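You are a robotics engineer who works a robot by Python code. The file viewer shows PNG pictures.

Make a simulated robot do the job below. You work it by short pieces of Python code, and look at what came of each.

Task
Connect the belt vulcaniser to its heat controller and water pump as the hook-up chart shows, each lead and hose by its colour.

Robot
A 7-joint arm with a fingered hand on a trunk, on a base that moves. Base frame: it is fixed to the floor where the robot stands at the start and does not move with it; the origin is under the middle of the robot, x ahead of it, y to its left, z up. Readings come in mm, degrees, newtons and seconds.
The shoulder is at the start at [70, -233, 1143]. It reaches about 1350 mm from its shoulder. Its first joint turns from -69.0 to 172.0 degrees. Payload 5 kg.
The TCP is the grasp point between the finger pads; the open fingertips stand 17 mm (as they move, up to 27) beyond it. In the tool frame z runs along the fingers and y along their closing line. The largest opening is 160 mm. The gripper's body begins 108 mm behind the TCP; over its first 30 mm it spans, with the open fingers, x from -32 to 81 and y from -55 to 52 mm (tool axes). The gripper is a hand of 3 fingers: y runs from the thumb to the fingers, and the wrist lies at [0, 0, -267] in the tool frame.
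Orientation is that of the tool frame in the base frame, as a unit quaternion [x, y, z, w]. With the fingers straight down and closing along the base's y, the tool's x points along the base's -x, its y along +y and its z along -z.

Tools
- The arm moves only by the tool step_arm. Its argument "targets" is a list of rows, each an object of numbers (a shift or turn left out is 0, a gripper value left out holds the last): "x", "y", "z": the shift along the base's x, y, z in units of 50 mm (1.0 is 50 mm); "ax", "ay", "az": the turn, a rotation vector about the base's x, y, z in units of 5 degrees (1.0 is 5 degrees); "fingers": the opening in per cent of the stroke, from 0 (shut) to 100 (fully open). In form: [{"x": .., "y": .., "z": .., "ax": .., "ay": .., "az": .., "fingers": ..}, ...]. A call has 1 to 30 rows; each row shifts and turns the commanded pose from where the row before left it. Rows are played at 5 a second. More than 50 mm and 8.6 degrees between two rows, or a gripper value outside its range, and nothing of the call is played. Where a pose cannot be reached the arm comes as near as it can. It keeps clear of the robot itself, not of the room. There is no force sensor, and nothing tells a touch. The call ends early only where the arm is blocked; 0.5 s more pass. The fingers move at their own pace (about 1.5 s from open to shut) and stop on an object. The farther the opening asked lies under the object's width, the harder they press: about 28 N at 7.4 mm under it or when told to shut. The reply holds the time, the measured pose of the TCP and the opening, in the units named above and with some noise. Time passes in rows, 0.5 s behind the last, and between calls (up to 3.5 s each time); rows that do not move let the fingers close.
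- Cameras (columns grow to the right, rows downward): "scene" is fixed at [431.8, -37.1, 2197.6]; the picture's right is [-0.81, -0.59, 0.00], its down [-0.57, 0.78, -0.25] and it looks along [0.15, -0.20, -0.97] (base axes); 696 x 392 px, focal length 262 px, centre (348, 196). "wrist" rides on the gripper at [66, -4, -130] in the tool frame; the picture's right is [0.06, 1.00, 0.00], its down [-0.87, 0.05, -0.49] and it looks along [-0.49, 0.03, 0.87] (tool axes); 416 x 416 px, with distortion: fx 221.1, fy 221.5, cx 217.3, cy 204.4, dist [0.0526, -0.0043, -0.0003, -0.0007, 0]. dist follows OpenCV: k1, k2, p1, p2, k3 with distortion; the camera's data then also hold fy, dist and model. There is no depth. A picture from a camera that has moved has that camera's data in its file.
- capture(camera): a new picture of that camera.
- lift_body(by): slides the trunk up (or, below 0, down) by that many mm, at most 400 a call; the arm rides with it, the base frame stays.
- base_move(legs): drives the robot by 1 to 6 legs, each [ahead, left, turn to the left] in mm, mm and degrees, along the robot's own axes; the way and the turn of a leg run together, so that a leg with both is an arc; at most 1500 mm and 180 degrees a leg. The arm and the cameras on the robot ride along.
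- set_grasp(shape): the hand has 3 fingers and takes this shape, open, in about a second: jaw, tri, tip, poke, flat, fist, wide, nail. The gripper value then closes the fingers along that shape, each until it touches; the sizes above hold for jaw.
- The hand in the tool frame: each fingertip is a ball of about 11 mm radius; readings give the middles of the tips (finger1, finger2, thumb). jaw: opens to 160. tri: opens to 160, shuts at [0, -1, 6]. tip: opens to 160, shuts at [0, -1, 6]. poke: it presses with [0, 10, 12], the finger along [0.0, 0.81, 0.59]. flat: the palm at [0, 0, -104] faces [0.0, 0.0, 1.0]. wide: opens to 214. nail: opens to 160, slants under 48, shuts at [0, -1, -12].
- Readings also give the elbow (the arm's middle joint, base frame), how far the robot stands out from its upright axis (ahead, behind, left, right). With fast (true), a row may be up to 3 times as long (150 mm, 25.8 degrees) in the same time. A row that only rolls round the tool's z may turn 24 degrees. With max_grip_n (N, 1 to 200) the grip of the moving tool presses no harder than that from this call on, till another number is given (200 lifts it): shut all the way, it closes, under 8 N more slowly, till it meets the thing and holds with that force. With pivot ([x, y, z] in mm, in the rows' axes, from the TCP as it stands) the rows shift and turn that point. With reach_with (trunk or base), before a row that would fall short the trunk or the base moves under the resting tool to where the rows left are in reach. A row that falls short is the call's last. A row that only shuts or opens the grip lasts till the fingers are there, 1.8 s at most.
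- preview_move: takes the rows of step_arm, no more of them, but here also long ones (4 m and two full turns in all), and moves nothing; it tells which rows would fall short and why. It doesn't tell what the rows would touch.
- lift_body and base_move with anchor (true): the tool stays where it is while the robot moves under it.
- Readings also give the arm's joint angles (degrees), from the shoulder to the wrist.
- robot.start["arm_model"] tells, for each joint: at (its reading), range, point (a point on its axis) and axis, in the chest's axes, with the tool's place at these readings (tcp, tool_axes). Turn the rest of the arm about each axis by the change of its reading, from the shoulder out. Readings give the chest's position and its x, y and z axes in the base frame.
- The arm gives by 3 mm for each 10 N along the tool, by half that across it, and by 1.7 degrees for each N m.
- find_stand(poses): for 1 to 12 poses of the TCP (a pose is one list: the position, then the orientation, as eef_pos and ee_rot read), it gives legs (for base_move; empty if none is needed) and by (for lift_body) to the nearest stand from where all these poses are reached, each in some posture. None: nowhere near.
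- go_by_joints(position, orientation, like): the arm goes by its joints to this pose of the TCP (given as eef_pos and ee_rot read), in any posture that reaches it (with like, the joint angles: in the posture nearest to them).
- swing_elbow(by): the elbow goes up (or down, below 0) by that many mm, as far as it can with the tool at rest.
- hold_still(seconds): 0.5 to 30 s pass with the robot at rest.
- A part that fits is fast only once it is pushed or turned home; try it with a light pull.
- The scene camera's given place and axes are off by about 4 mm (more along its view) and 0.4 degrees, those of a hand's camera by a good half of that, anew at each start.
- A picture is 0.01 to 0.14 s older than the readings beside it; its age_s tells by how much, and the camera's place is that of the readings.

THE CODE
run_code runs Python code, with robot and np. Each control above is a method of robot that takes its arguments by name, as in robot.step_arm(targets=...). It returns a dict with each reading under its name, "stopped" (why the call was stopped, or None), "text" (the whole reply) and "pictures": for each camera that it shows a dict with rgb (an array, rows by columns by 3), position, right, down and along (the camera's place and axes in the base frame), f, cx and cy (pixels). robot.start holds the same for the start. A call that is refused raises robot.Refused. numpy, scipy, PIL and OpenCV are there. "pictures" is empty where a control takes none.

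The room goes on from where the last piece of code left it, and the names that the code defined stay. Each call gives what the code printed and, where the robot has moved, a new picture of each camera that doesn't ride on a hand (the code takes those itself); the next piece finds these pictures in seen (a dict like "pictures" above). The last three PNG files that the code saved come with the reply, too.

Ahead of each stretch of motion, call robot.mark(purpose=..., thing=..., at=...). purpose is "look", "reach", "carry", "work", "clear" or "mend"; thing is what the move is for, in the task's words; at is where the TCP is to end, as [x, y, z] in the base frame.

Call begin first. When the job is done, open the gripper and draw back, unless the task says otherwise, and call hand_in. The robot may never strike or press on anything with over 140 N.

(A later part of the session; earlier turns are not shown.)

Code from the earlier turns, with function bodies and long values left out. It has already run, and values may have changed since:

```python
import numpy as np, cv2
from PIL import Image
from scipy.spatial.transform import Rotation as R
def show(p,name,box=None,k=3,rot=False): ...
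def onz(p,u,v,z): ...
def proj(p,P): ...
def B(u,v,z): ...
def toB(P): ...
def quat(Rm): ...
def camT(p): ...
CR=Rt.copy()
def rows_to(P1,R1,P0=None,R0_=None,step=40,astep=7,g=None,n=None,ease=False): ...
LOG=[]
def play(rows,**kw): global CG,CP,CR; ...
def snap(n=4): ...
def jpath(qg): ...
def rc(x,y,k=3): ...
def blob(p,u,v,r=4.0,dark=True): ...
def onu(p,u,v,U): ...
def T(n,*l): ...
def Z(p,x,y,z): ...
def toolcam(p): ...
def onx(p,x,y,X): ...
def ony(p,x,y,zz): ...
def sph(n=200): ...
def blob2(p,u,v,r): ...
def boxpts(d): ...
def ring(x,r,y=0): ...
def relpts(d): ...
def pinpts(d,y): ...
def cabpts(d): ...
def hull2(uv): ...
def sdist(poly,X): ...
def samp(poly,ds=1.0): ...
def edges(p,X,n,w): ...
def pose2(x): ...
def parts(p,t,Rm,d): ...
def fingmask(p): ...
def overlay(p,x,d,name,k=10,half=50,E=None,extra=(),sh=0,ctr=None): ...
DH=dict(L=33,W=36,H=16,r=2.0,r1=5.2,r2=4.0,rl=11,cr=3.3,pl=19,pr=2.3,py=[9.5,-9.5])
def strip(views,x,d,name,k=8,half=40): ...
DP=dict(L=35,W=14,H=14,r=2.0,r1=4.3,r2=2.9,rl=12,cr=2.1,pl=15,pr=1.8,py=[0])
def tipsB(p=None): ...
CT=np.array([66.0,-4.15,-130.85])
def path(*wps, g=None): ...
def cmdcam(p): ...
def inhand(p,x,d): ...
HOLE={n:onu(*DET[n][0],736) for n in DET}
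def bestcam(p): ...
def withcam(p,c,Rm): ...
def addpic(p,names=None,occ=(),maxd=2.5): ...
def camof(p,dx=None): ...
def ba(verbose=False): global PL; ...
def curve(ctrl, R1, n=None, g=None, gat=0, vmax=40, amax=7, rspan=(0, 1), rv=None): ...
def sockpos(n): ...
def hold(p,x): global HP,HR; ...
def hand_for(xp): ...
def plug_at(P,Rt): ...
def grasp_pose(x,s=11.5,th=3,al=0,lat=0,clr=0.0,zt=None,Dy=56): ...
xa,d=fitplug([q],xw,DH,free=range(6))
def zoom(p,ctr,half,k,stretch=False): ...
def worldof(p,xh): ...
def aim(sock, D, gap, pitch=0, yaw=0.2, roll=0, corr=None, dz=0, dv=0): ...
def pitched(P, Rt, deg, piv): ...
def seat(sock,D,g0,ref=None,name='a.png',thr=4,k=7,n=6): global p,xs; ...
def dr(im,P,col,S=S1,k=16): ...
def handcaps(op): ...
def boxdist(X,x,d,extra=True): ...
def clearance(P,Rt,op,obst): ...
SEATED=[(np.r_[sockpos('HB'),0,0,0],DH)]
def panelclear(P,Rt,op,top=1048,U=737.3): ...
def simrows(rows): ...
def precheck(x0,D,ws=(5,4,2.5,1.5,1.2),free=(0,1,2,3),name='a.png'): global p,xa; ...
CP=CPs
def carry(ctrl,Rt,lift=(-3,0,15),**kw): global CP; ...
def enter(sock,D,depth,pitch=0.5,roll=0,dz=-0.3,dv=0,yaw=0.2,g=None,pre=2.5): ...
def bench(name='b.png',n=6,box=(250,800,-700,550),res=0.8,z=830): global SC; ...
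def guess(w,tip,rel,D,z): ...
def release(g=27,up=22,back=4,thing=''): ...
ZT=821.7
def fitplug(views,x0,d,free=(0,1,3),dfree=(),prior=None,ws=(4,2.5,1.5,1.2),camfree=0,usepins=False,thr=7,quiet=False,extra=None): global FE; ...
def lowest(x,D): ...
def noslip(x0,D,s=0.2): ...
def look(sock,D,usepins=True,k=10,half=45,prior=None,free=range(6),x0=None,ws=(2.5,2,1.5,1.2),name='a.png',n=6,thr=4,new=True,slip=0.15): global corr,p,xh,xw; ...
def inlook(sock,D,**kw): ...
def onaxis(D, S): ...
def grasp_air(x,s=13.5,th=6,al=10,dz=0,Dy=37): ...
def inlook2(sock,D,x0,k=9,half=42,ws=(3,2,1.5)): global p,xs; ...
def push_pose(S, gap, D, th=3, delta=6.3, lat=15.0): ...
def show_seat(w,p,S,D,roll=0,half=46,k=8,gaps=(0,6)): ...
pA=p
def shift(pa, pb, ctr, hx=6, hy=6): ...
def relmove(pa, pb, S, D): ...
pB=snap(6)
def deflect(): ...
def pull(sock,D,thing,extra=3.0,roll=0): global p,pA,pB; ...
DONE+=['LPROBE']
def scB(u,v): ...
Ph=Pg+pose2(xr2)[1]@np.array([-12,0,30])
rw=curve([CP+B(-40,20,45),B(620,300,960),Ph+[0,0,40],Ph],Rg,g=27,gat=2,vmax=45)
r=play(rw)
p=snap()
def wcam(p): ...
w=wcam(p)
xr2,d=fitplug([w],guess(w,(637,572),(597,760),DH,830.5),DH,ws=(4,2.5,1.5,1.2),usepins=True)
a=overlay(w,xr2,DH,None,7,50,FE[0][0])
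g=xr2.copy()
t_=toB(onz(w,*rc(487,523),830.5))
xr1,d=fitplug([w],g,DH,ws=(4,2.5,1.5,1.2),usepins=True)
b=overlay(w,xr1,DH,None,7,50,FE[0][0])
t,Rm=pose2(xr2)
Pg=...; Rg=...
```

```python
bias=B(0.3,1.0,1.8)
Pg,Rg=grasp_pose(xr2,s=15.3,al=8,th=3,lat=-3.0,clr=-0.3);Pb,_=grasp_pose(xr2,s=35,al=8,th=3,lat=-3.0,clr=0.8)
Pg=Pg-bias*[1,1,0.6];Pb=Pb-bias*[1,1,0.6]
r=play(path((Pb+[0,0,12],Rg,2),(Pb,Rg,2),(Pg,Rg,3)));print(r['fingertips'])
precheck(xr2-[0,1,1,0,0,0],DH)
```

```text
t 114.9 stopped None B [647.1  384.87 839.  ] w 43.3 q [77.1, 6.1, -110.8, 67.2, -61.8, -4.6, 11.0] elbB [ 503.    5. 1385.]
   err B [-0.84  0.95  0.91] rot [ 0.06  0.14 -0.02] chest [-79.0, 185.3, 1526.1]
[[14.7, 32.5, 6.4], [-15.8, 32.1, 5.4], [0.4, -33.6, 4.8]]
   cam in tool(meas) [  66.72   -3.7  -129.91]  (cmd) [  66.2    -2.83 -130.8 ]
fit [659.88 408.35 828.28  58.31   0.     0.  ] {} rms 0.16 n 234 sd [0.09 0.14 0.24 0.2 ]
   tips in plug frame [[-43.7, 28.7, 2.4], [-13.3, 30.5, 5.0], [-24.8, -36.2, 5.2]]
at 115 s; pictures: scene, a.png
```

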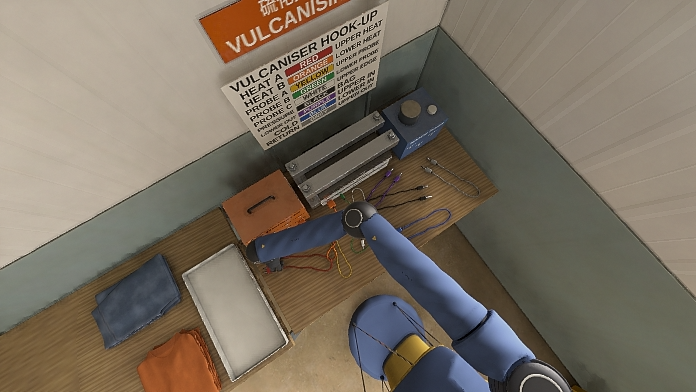

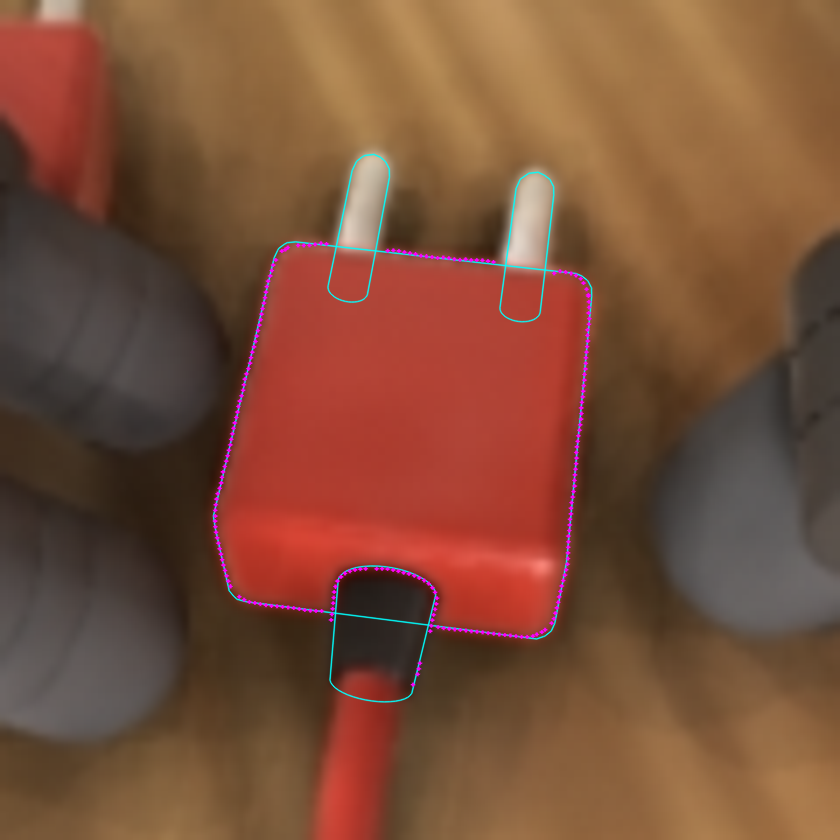

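```python
def grip(x,D,s,al,th,force,lat=0,dz=-0.3,Dy=56,n=1,wait=5):
    Pg,Rg=grasp_pose(x,s=s,al=al,th=th,lat=lat,Dy=Dy);Pg[2]=CP[2]+dz;print('   adjust',toB(Pg-CP),np.degrees(R.from_matrix(Rg@CR.T).magnitude()).round(1))
    r=play(path((Pg,Rg,n))+[dict(fingers=0)]+[{}]*wait,max_grip_n=force);print(r['fingertips'])
def gripcheck(x0,D,k=9,half=45,usepins=True,ws=(3,2.5,1.5,1.2)):
    global p,xa
    p=snap(6);q=cmdcam(p);dz=(bestcam(p)[0]-q['position'])[2]
    xa,d=fitplug([q],x0,D,free=range(6),usepins=usepins,ws=ws,thr=5,extra=lambda x:np.array([(lowest(x,D)-(ZT-dz))/0.3]));inhand(p,xa,D);hold(p,xa)
    c=proj(q,pose2(xa)[0]+pose2(xa)[1]@[-10,0,0])[0]
    Image.fromarray(np.hstack([overlay(q,xa,D,None,k,half,FE[0][0],ctr=c),zoom(p,c,half,k)])).save('a.png')
grip(xa+[-0.6,-0.9,0,0,0,0],DH,15.3,8,3,15,lat=-1)
gripcheck(xa+[0,0,1,0,0,0],DH,k=7,half=55)
```

```text
adjust [-0.98 -0.32 -0.3 ] 3.9
t 117.2 stopped None B [646.   384.67 838.8 ] w 24.9 q [77.4, 5.9, -111.6, 67.3, -61.5, -4.0, 7.5] elbB [ 502.    9. 1388.]
   err B [-0.96  1.06  1.01] rot [-0.07  0.14 -0.18] chest [-78.9, 185.4, 1526.0]
[[15.2, 14.6, 5.6], [-15.0, 26.3, 6.4], [-0.7, -24.1, 3.6]]
   cam in tool(meas) [  65.31   -4.05 -129.09]  (cmd) [  64.41   -2.74 -130.2 ]
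fit [658.91 409.27 829.93  62.28   0.46  -0.02] {} rms 0.18 n 216 sd [0.09 0.16 0.25 0.18 0.38 0.66]
   tips in plug frame [[-44.1, 12.1, 1.7], [-14.8, 25.9, 2.2], [-25.7, -25.4, 4.7]]
at 117 s; pictures: scene, a.png
```

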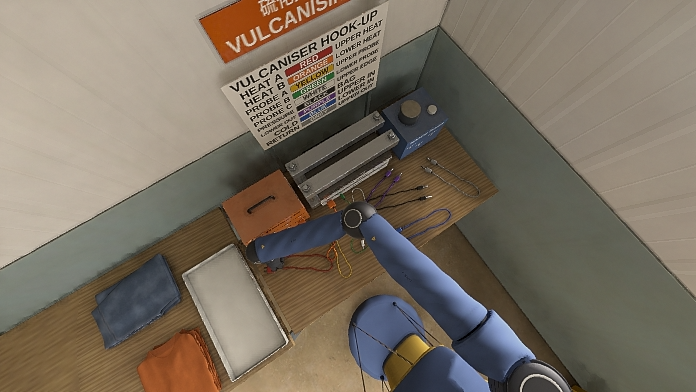

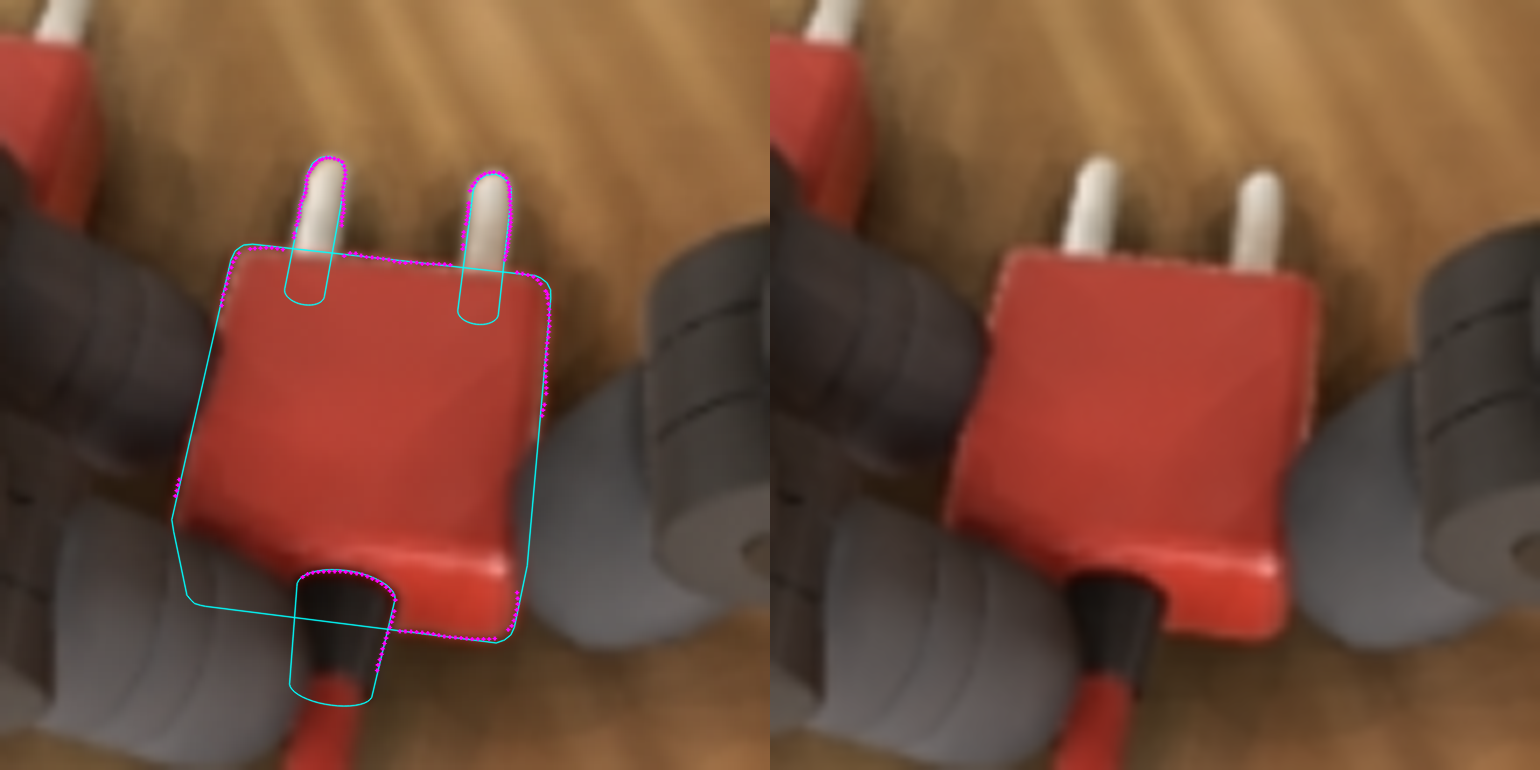

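```python
import inspect
print(DONE, len(SEATED)); print(toB(CP))
```

```text
['HB1', 'HB2', 'LH1', 'LH2', 'LPROBE'] 3
[646.97 383.61 837.79]
at 117 s; pictures: none, as the robot has not moved
```

```python
bench()
p_=snap(); show(p_,'c.png')
```

```text
cam in tool(meas) [  65.31   -4.05 -129.09]  (cmd) [  64.41   -2.74 -130.2 ]
at 117 s; pictures: b.png, c.png
```

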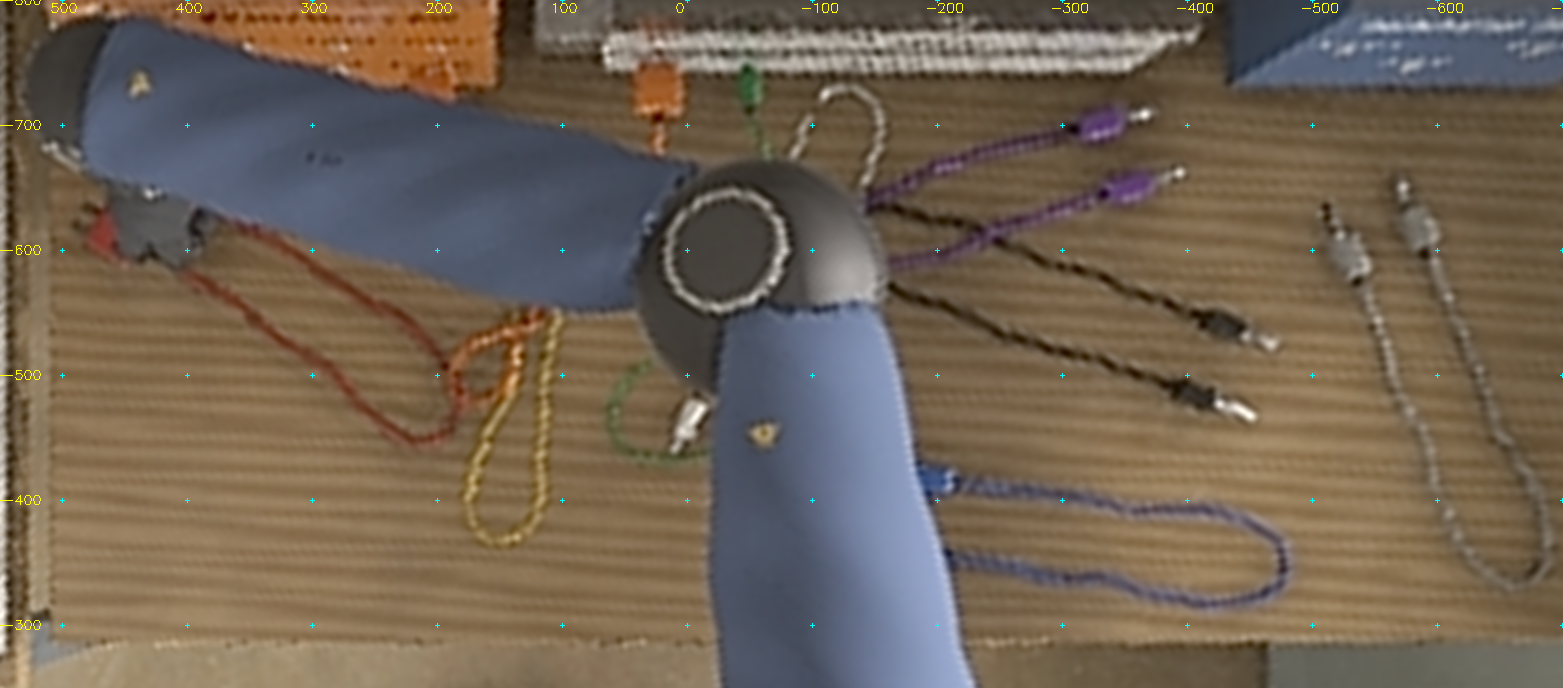

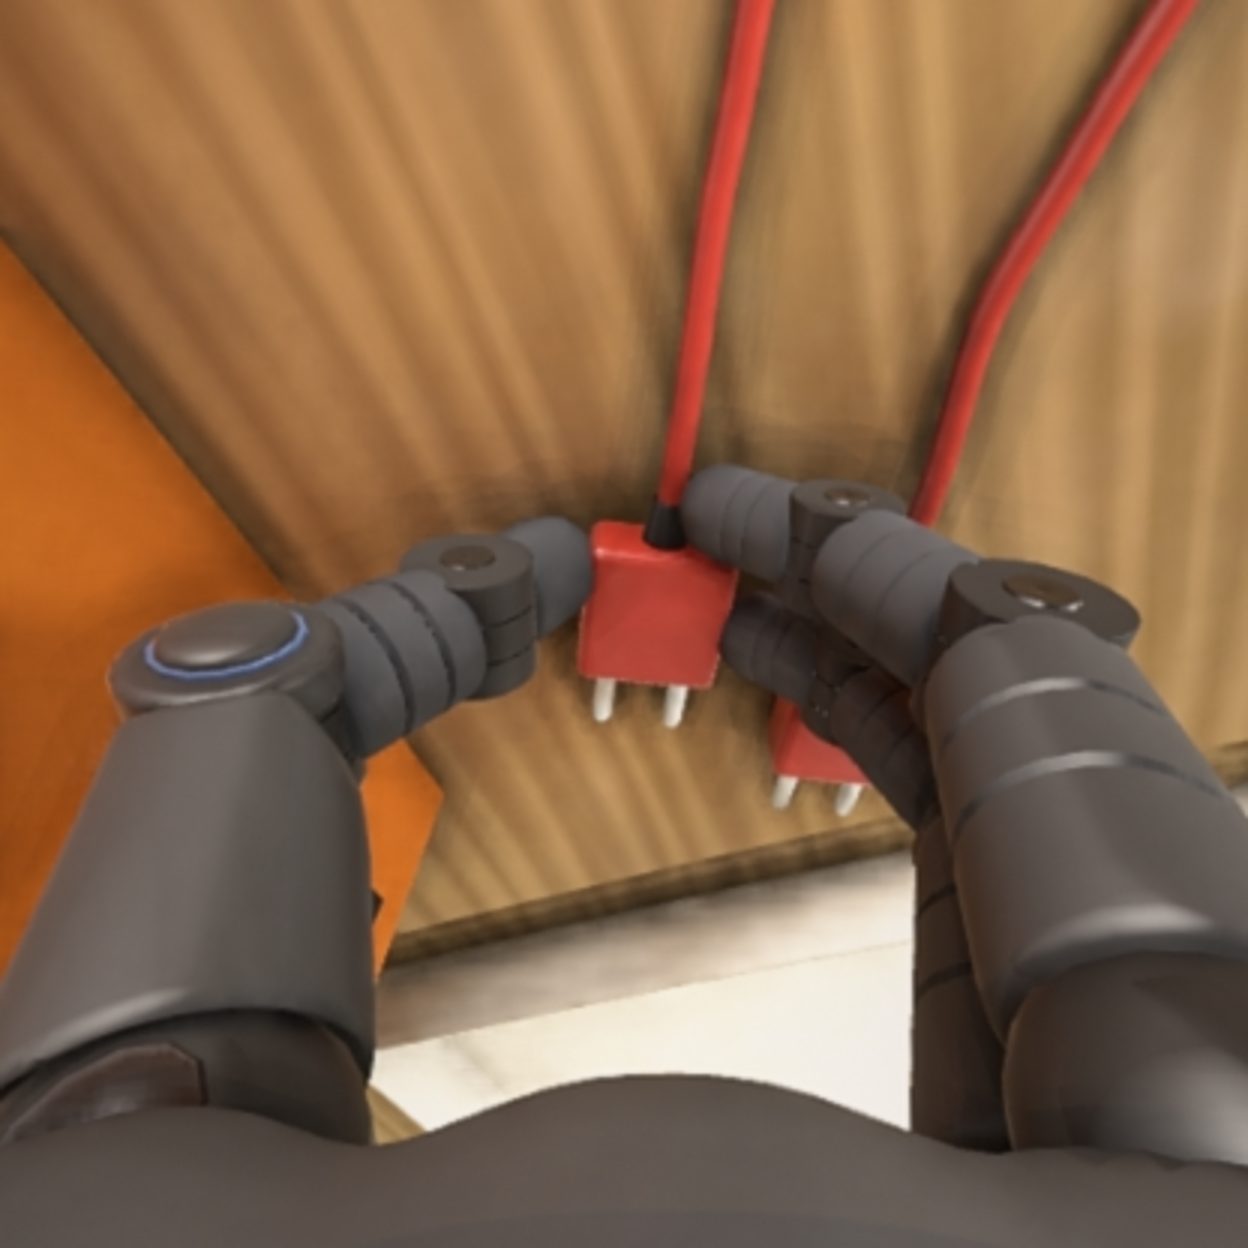

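```python
Pt,Rt=aim('HA',DH,8,pitch=0.5)
print(toB(Pt), clearance(Pt,Rt,42,SEATED), panelclear(Pt,Rt,42))
c1=CP+B(-15,-20,50); c2=Pt+B(-45,10,8)
rw=carry([c1,c2,Pt],Rt,rspan=(0.0,0.85))
print(len(rw))
pv=robot.preview_move(targets=rw[:30]);print(pv['text'][:400])
```

```text
[681.42 272.23 877.51] [16.9, 166.1, 245.0] (32.1, 27.2)
17
every row is in reach
fingertips at the last pose, as now bent (base frame): [[724.0, 32.0, 872.0], [756.0, 34.0, 873.0], [727.0, -9.0, 875.0]]
at 117 s; pictures: scene
```

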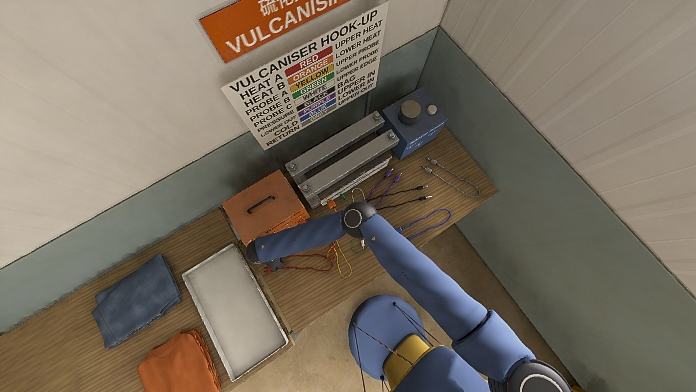

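```python
robot.mark(purpose='carry',thing='red lead plug to HEAT A',at=Pt.tolist())
r=play(rw)
look('HA',DH)
```

```text
t 121.2 stopped None B [681.39 273.49 878.1 ] w 24.5 q [75.3, 17.2, -100.5, 74.2, -70.7, -12.6, 63.0] elbB [ 507.  -98. 1379.]
   err B [-0.03  1.26  0.59] rot [0.12 0.09 0.12] chest [-80.3, 186.1, 1524.8]
   cam in tool(meas) [  65.38   -3.72 -130.3 ]  (cmd) [  65.1    -2.9  -130.98]
fit [710.11 273.66 868.82   0.12   0.98  -3.72] {} rms 0.19 n 222 sd [0.25 0.09 0.36 0.21 0.66 0.9 ]
   tips in plug frame [[-44.5, 11.9, 3.7], [-15.2, 25.7, 4.8], [-26.0, -25.7, 4.1]]
   moved in hand [ 0.42 -0.04 -0.85 -0.08  0.48 -3.72] tip [ 0.42 -0.07 -0.69]
plane [737.76  -3.77] chi 0.36
   holes seen ['PB', 'HA1', 'HA2'] [-0.11 -0.19 -0.1   0.06 -0.03 -0.04]
   world plug [710.62 275.04 869.27   0.21   0.83  -3.49] tip-sock [-7.1   1.34 -0.25] face-sock [-26.1    1.27  -0.53]
at 121 s; pictures: scene, a.png
```

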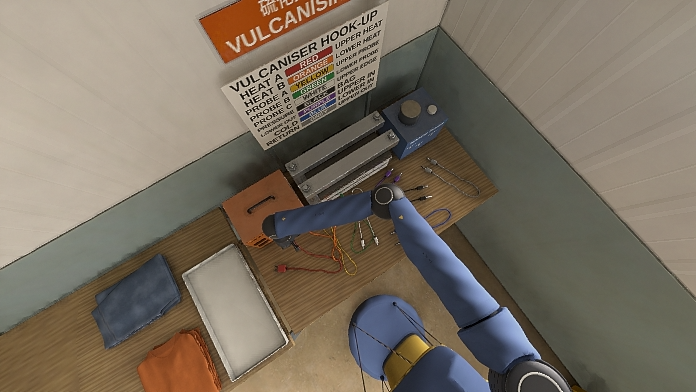

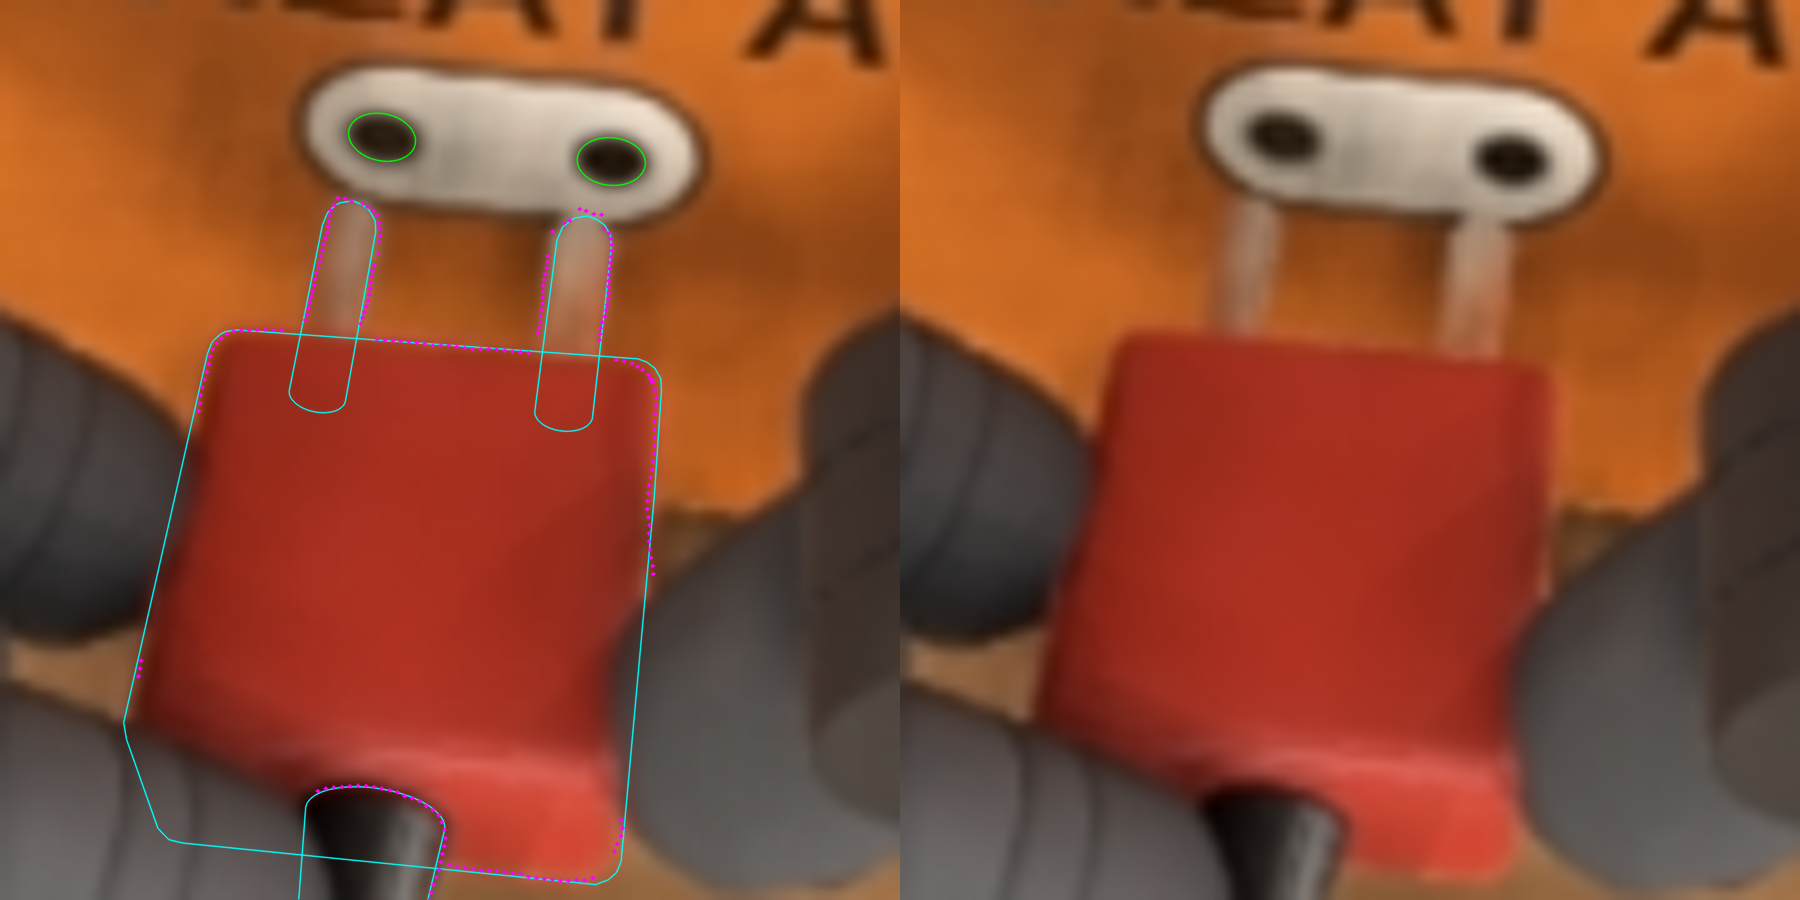

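```python
robot.mark(purpose='work',thing='red lead plug into HEAT A',at=(CP+B(32,0,0)).tolist())
enter('HA',DH,7,pitch=0.8,dz=-0.3)
inlook2('HA',DH,[*(sockpos('HA')+[-12,0,0]),0.2,0.5,0]);print(deflect())
```

```text
t 122.8 stopped None B [694.93 271.36 877.4 ] w 24.0 q [75.2, 18.9, -100.3, 73.8, -67.2, -10.5, 60.4] elbB [ 506. -111. 1381.]
   err B [-0.63  1.1  -0.05] rot [-0.14  0.2  -0.04] chest [-80.3, 185.4, 1523.8]
[[15.2, 14.6, 5.6], [-15.0, 26.3, 6.4], [-0.7, -24.1, 3.6]]
   cam in tool(meas) [  66.72   -4.17 -130.37]  (cmd) [  66.8    -2.7  -130.53]
plane [737.76  -3.65] chi 0.36
fit [726.38 273.83 868.86   0.36   5.23   0.78] {} rms 0.18 n 93 sd [0.58 0.17 0.38 0.5  2.14 1.94]
   holes ['PB'] face-sock [-10.37   0.05  -0.94]
   tips [[-46.9, 11.6, 7.3], [-17.6, 25.3, 6.0], [-28.5, -26.0, 6.3]]
-0.1204081926152039
at 123 s; pictures: scene, a.png
```

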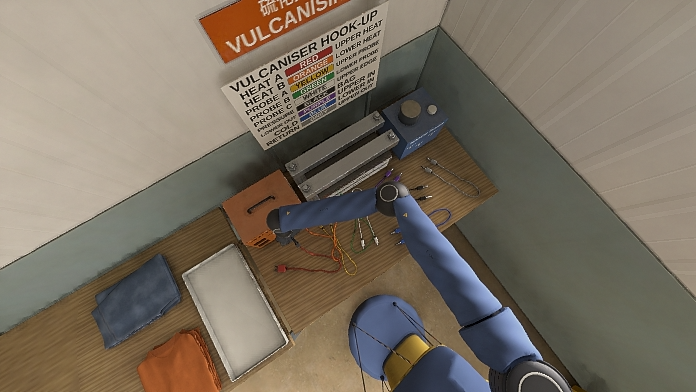

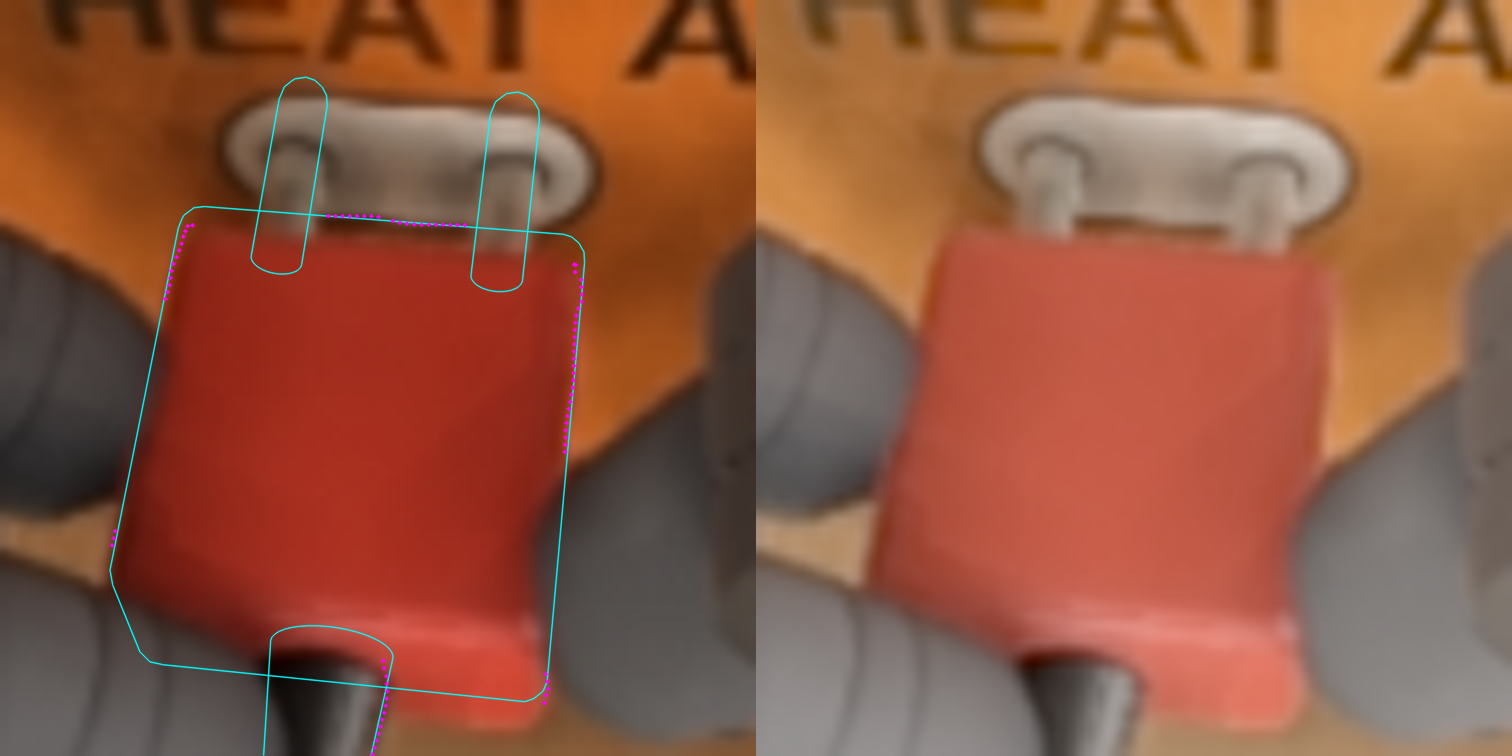

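```python
r=play([dict(fingers=0)]+rows_to(CP+B(19.5,0,0),CR,n=7)+[{}],max_grip_n=24);print(r['fingertips'])
p=snap(6);addpic(p,['PA','PB','PC']);ba();print(deflect());show_seat(camof(p),p,sockpos('HA'),DH)
```

```text
t 124.6 stopped None B [707.35 271.9  878.9 ] w 23.4 q [75.3, 17.9, -100.2, 70.5, -67.3, -8.8, 58.2] elbB [ 507. -106. 1381.]
   err B [-7.71  1.64  1.45] rot [-0.02  0.7  -0.02] chest [-82.6, 186.8, 1524.3]
[[15.2, 14.6, 5.6], [-15.0, 26.3, 6.4], [-0.4, -22.6, 4.3]]
   cam in tool(meas) [  65.76   -5.17 -128.  ]  (cmd) [  71.69   -2.88 -130.5 ]
plane [737.76  -3.89] chi 0.36
-5.53355512369281
at 125 s; pictures: scene, a.png
```

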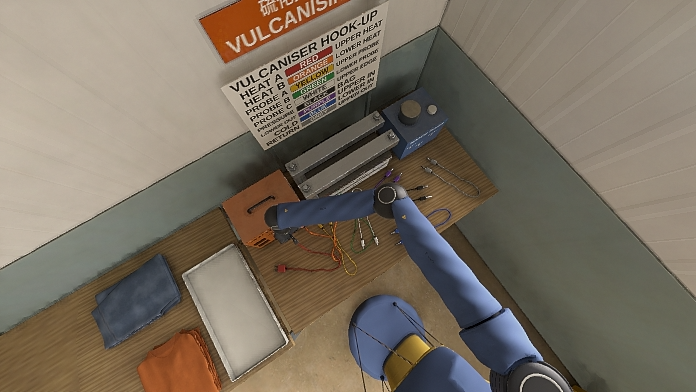

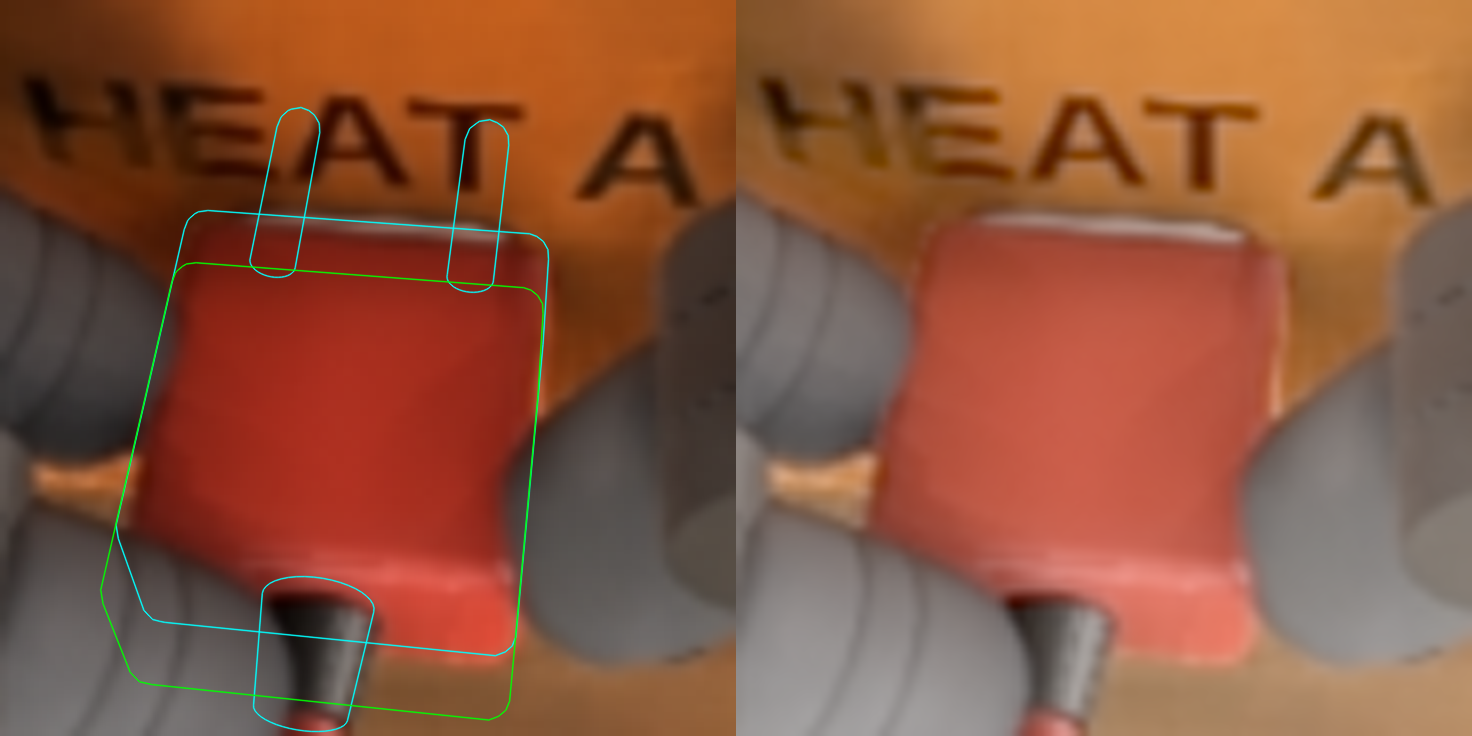

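```python
pA=p
r=play(rows_to(CP+B(3.2,0,0),CR,n=2)+[{}])
p=snap(6);addpic(p,['PA','PB','PC']);ba();print(deflect());relmove(pA,p,sockpos('HA'),DH);show_seat(camof(p),p,sockpos('HA'),DH)
```

```text
t 125.3 stopped None B [707.79 271.86 879.  ] w 23.4 q [75.3, 17.9, -100.2, 70.2, -67.3, -8.7, 58.0] elbB [ 509. -106. 1380.]
   err B [-10.47   1.6    1.55] rot [0.07 0.82 0.21] chest [-83.9, 186.5, 1524.4]
   cam in tool(meas) [  66.17   -4.72 -127.85]  (cmd) [  74.53   -2.73 -130.75]
plane [737.76  -4.11] chi 0.36
-8.155196088085479
   panel moved -0.53 plug moved -0.29 plug toward panel 0.23
at 125 s; pictures: scene, a.png
```

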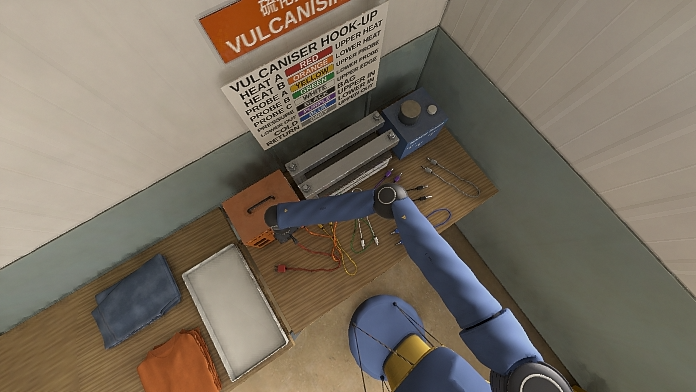

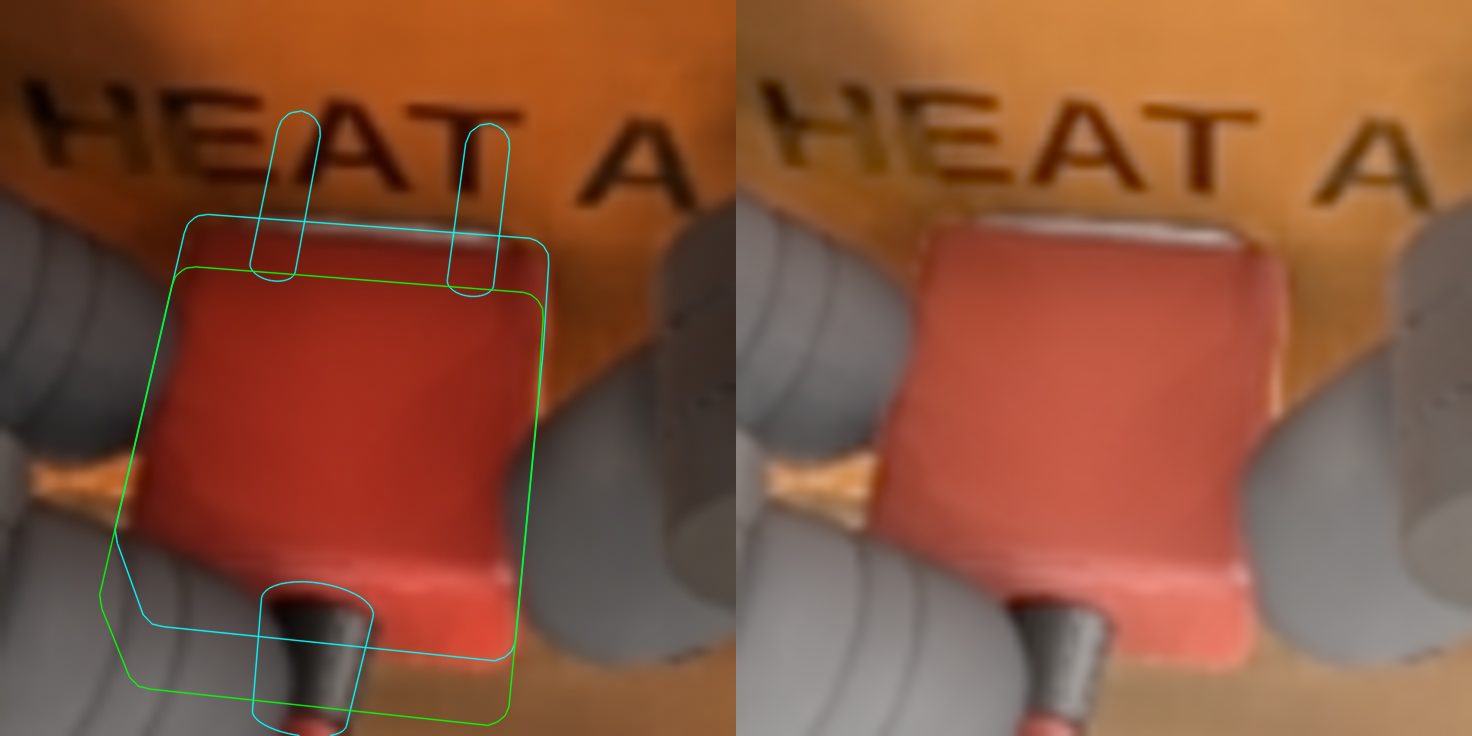

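```python
for i,q in enumerate(LOG): print(i,toB(q['cp']).round(1),round(toB(q['pos']-q['cp'])[0],1),round(q['r']['gripper_opening'],1) if 'gripper_opening' in q['r'] else '', list(q.get('obs',{})))
```

```text
0 [ 615. -250.  945.] -0.5  ['LOUT', 'LIN', 'UIN', 'UOUT', 'BAG']
1 [615. -20. 945.] -0.1  ['EDGE', 'UPROBE', 'LPROBE', 'UH1', 'UH2', 'LH1', 'LH2']
2 [615. 280. 935.] -1.3  ['PA', 'PB', 'PC', 'HA1', 'HA2', 'HB1', 'HB2']
3 [615. 280. 935.] -1.0  ['PA', 'PB', 'PC', 'HA1', 'HA2', 'HB1', 'HB2']
4 [632.  241.8 871.6] 0.1  []
5 [632.  241.8 871.6] 0.1  ['PA', 'PB', 'PC', 'HA1', 'HA2', 'HB1', 'HB2']
6 [635.  304.5 861.7] -0.2  ['HA1', 'HA2']
7 [636.3 304.4 839.9] -1.1  ['HA1', 'HA2']
8 [636.3 304.4 839.9] -0.7  ['HA1', 'HA2']
9 [679.4 193.5 880.4] -0.2  ['PC', 'HB1', 'HB2']
10 [638.8 302.1 862.6] 2.7  ['HA1', 'HA2']
11 [639.3 306.1 838.1] 1.1  []
12 [639.3 306.1 837.3] 1.0  []
13 [639.3 306.1 854.3] 1.8  []
14 [683.  192.6 878.5] 1.6  ['PC', 'HB2']
15 [683.  192.6 878.5] 1.6  []
16 [686.1 189.7 878.2] 0.0  ['PC']
17 [697.3 188.9 878.7] -1.2  ['PC']
18 [713.5 188.9 878.3] -5.8  ['PC']
19 [717.5 188.9 878.3] -6.8  ['PC']
20 [720.  188.9 878.3] -9.1  ['PC']
21 [709.  188.9 878.3] 1.1  ['PC']
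22 [640.8 286.9 866.6] -0.7  ['HA1', 'HA2']
23 [667.7 276.9 839.3] -1.4  ['HA1', 'HA2']
24 [666.7 306.9 839.3] -2.2  ['HA1', 'HA2']
25 [677.4 287.7 838.3] -0.4  []
26 [678.7 288.5 838.6] -1.4  []
27 [683.5  16.8 897.5] -0.4  ['UH1', 'UH2', 'LH1', 'LH2']
28 [697.5  16.7 898.5] -1.8  ['UH1', 'UH2']
29 [718.   16.7 898.5] -8.0  ['UH1', 'UH2']
30 [707.8  16.7 898.5] -0.1  ['UH1', 'UH2']
31 [602.8   9.5 858.6] -0.3  []
32 [604.1   7.9 836.3] -0.5  []
33 [604.1   7.9 860.3] -2.1  []
34 [690.5 -51.  896.8] 0.1  ['UPROBE', 'LPROBE']
35 [704.  -51.4 897.8] -3.5  ['UPROBE']
36 [716.  -51.4 899.3] -5.7  ['UPROBE']
37 [711.  -51.4 904.3] 0.9  ['UPROBE']
38 [705.9 -53.8 892.2] 0.0  ['UPROBE']
39 [716.9 -53.8 891. ] -7.1  ['UPROBE']
40 [689.3 -55.6 894.8] 0.6  ['UPROBE', 'UH1']
41 [688.1 -57.1 893.8] -1.1  ['UPROBE']
42 [702.1 -57.6 893.3] -7.4  ['UPROBE', 'UH2']
43 [704.3 -57.6 893.3] -7.4  ['UPROBE']
44 [695.3 -57.6 893.3] 0.5  ['UPROBE', 'UH2']
45 [635.6 376.8 869.5] 0.1  []
46 [647.9 383.9 838.1] -0.8  []
47 [647.  383.6 837.8] -1.0  []
48 [647.  383.6 837.8] -1.0  []
49 [681.4 272.2 877.5] -0.0  ['PB', 'HA1', 'HA2']
50 [695.6 270.3 877.5] -0.6  ['PB']
51 [715.1 270.3 877.5] -7.7  ['PB']
52 [718.3 270.3 877.5] -10.5  ['PB']
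at 125 s; pictures: none, as the robot has not moved
```

```python
ims=[]
for i,s in ((20,'HB'),(29,'LH'),(52,'HA')):
    q=LOG[i];show_seat(camof(q),q,sockpos(s),DH,half=40,k=7);ims.append(np.array(Image.open('a.png')))
Image.fromarray(np.vstack(ims)).save('a.png')
```

```text
at 125 s; pictures: a.png
```

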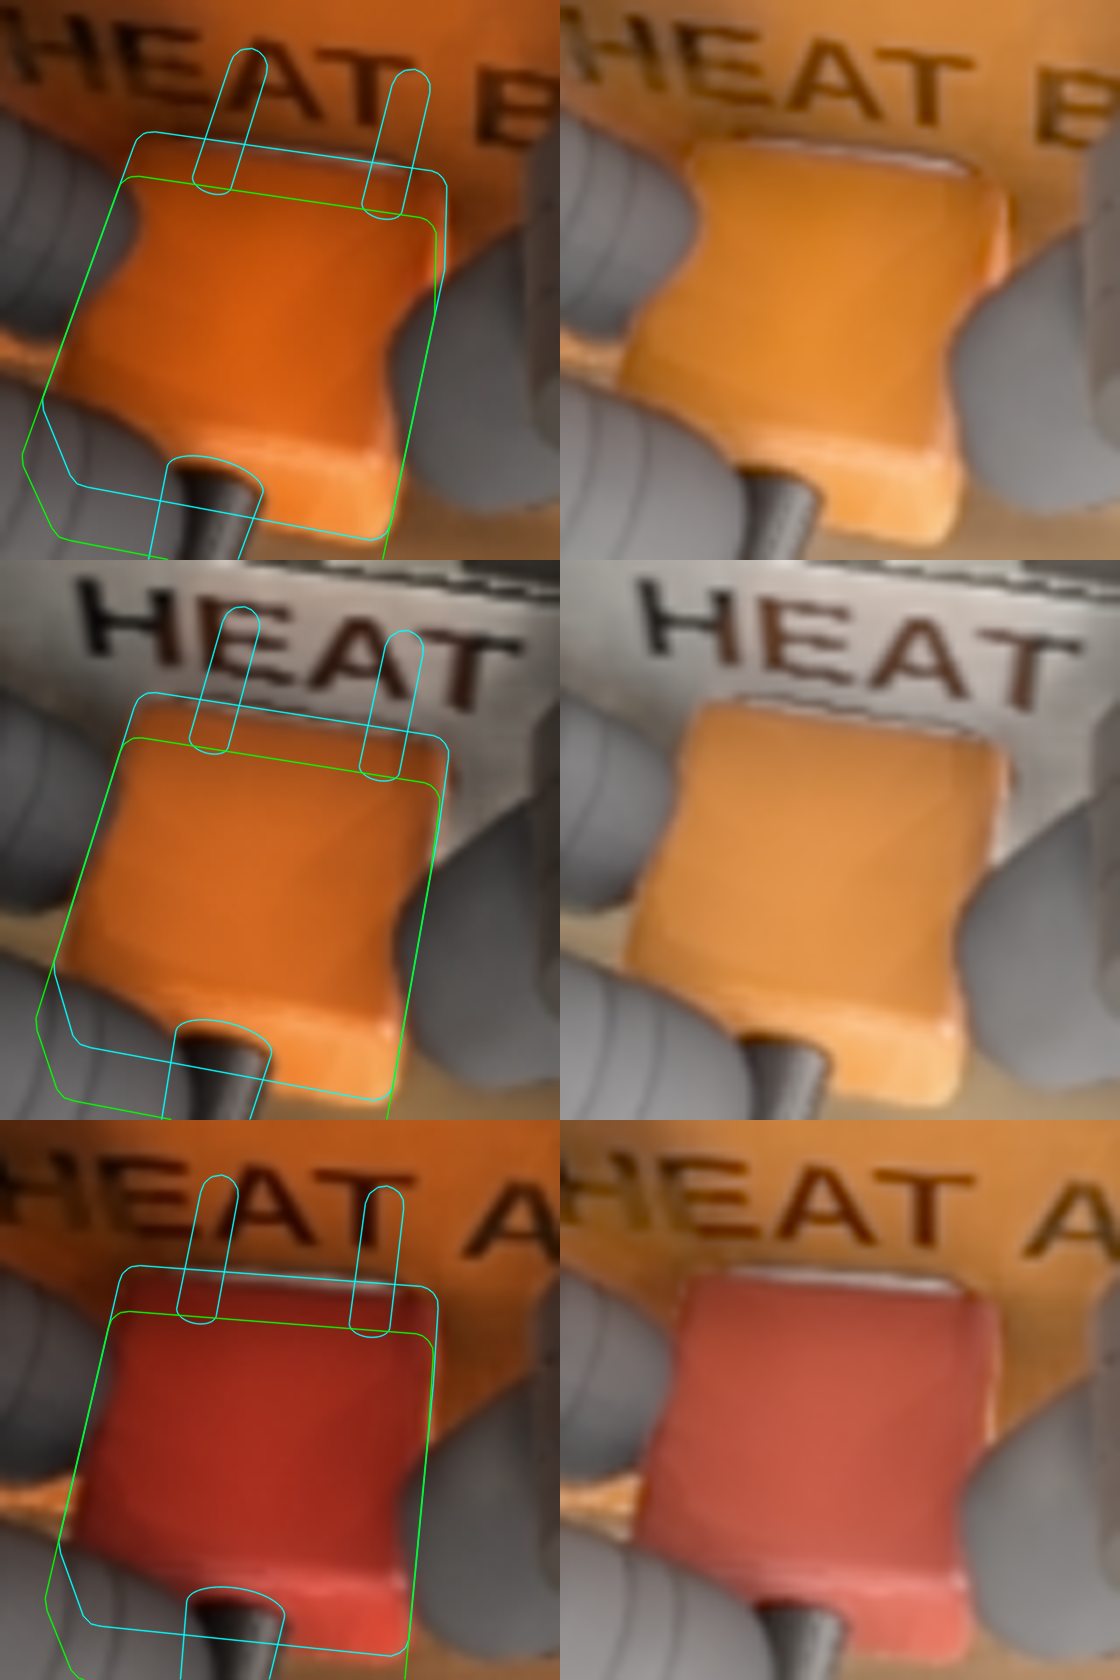

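```python
pull('HA',DH,'red lead plug in HEAT A',extra=3.5)
bench()
```

```text
t 126.3 stopped None B [706.94 271.86 879.2 ] w 23.3 q [75.2, 18.4, -99.9, 71.6, -67.3, -9.7, 58.9] elbB [ 504. -111. 1380.]
   err B [0.33 1.59 1.75] rot [ 0.06  0.36 -0.03] chest [-78.6, 185.1, 1523.6]
   cam in tool(meas) [  66.87   -4.96 -128.87]  (cmd) [  65.54   -3.43 -130.9 ]
plane [737.77  -4.22] chi 0.36
   panel moved 0.59 plug moved 0.84 plug toward panel 0.25
   deflection now 1.2
at 126 s; pictures: scene, a.png, b.png
```

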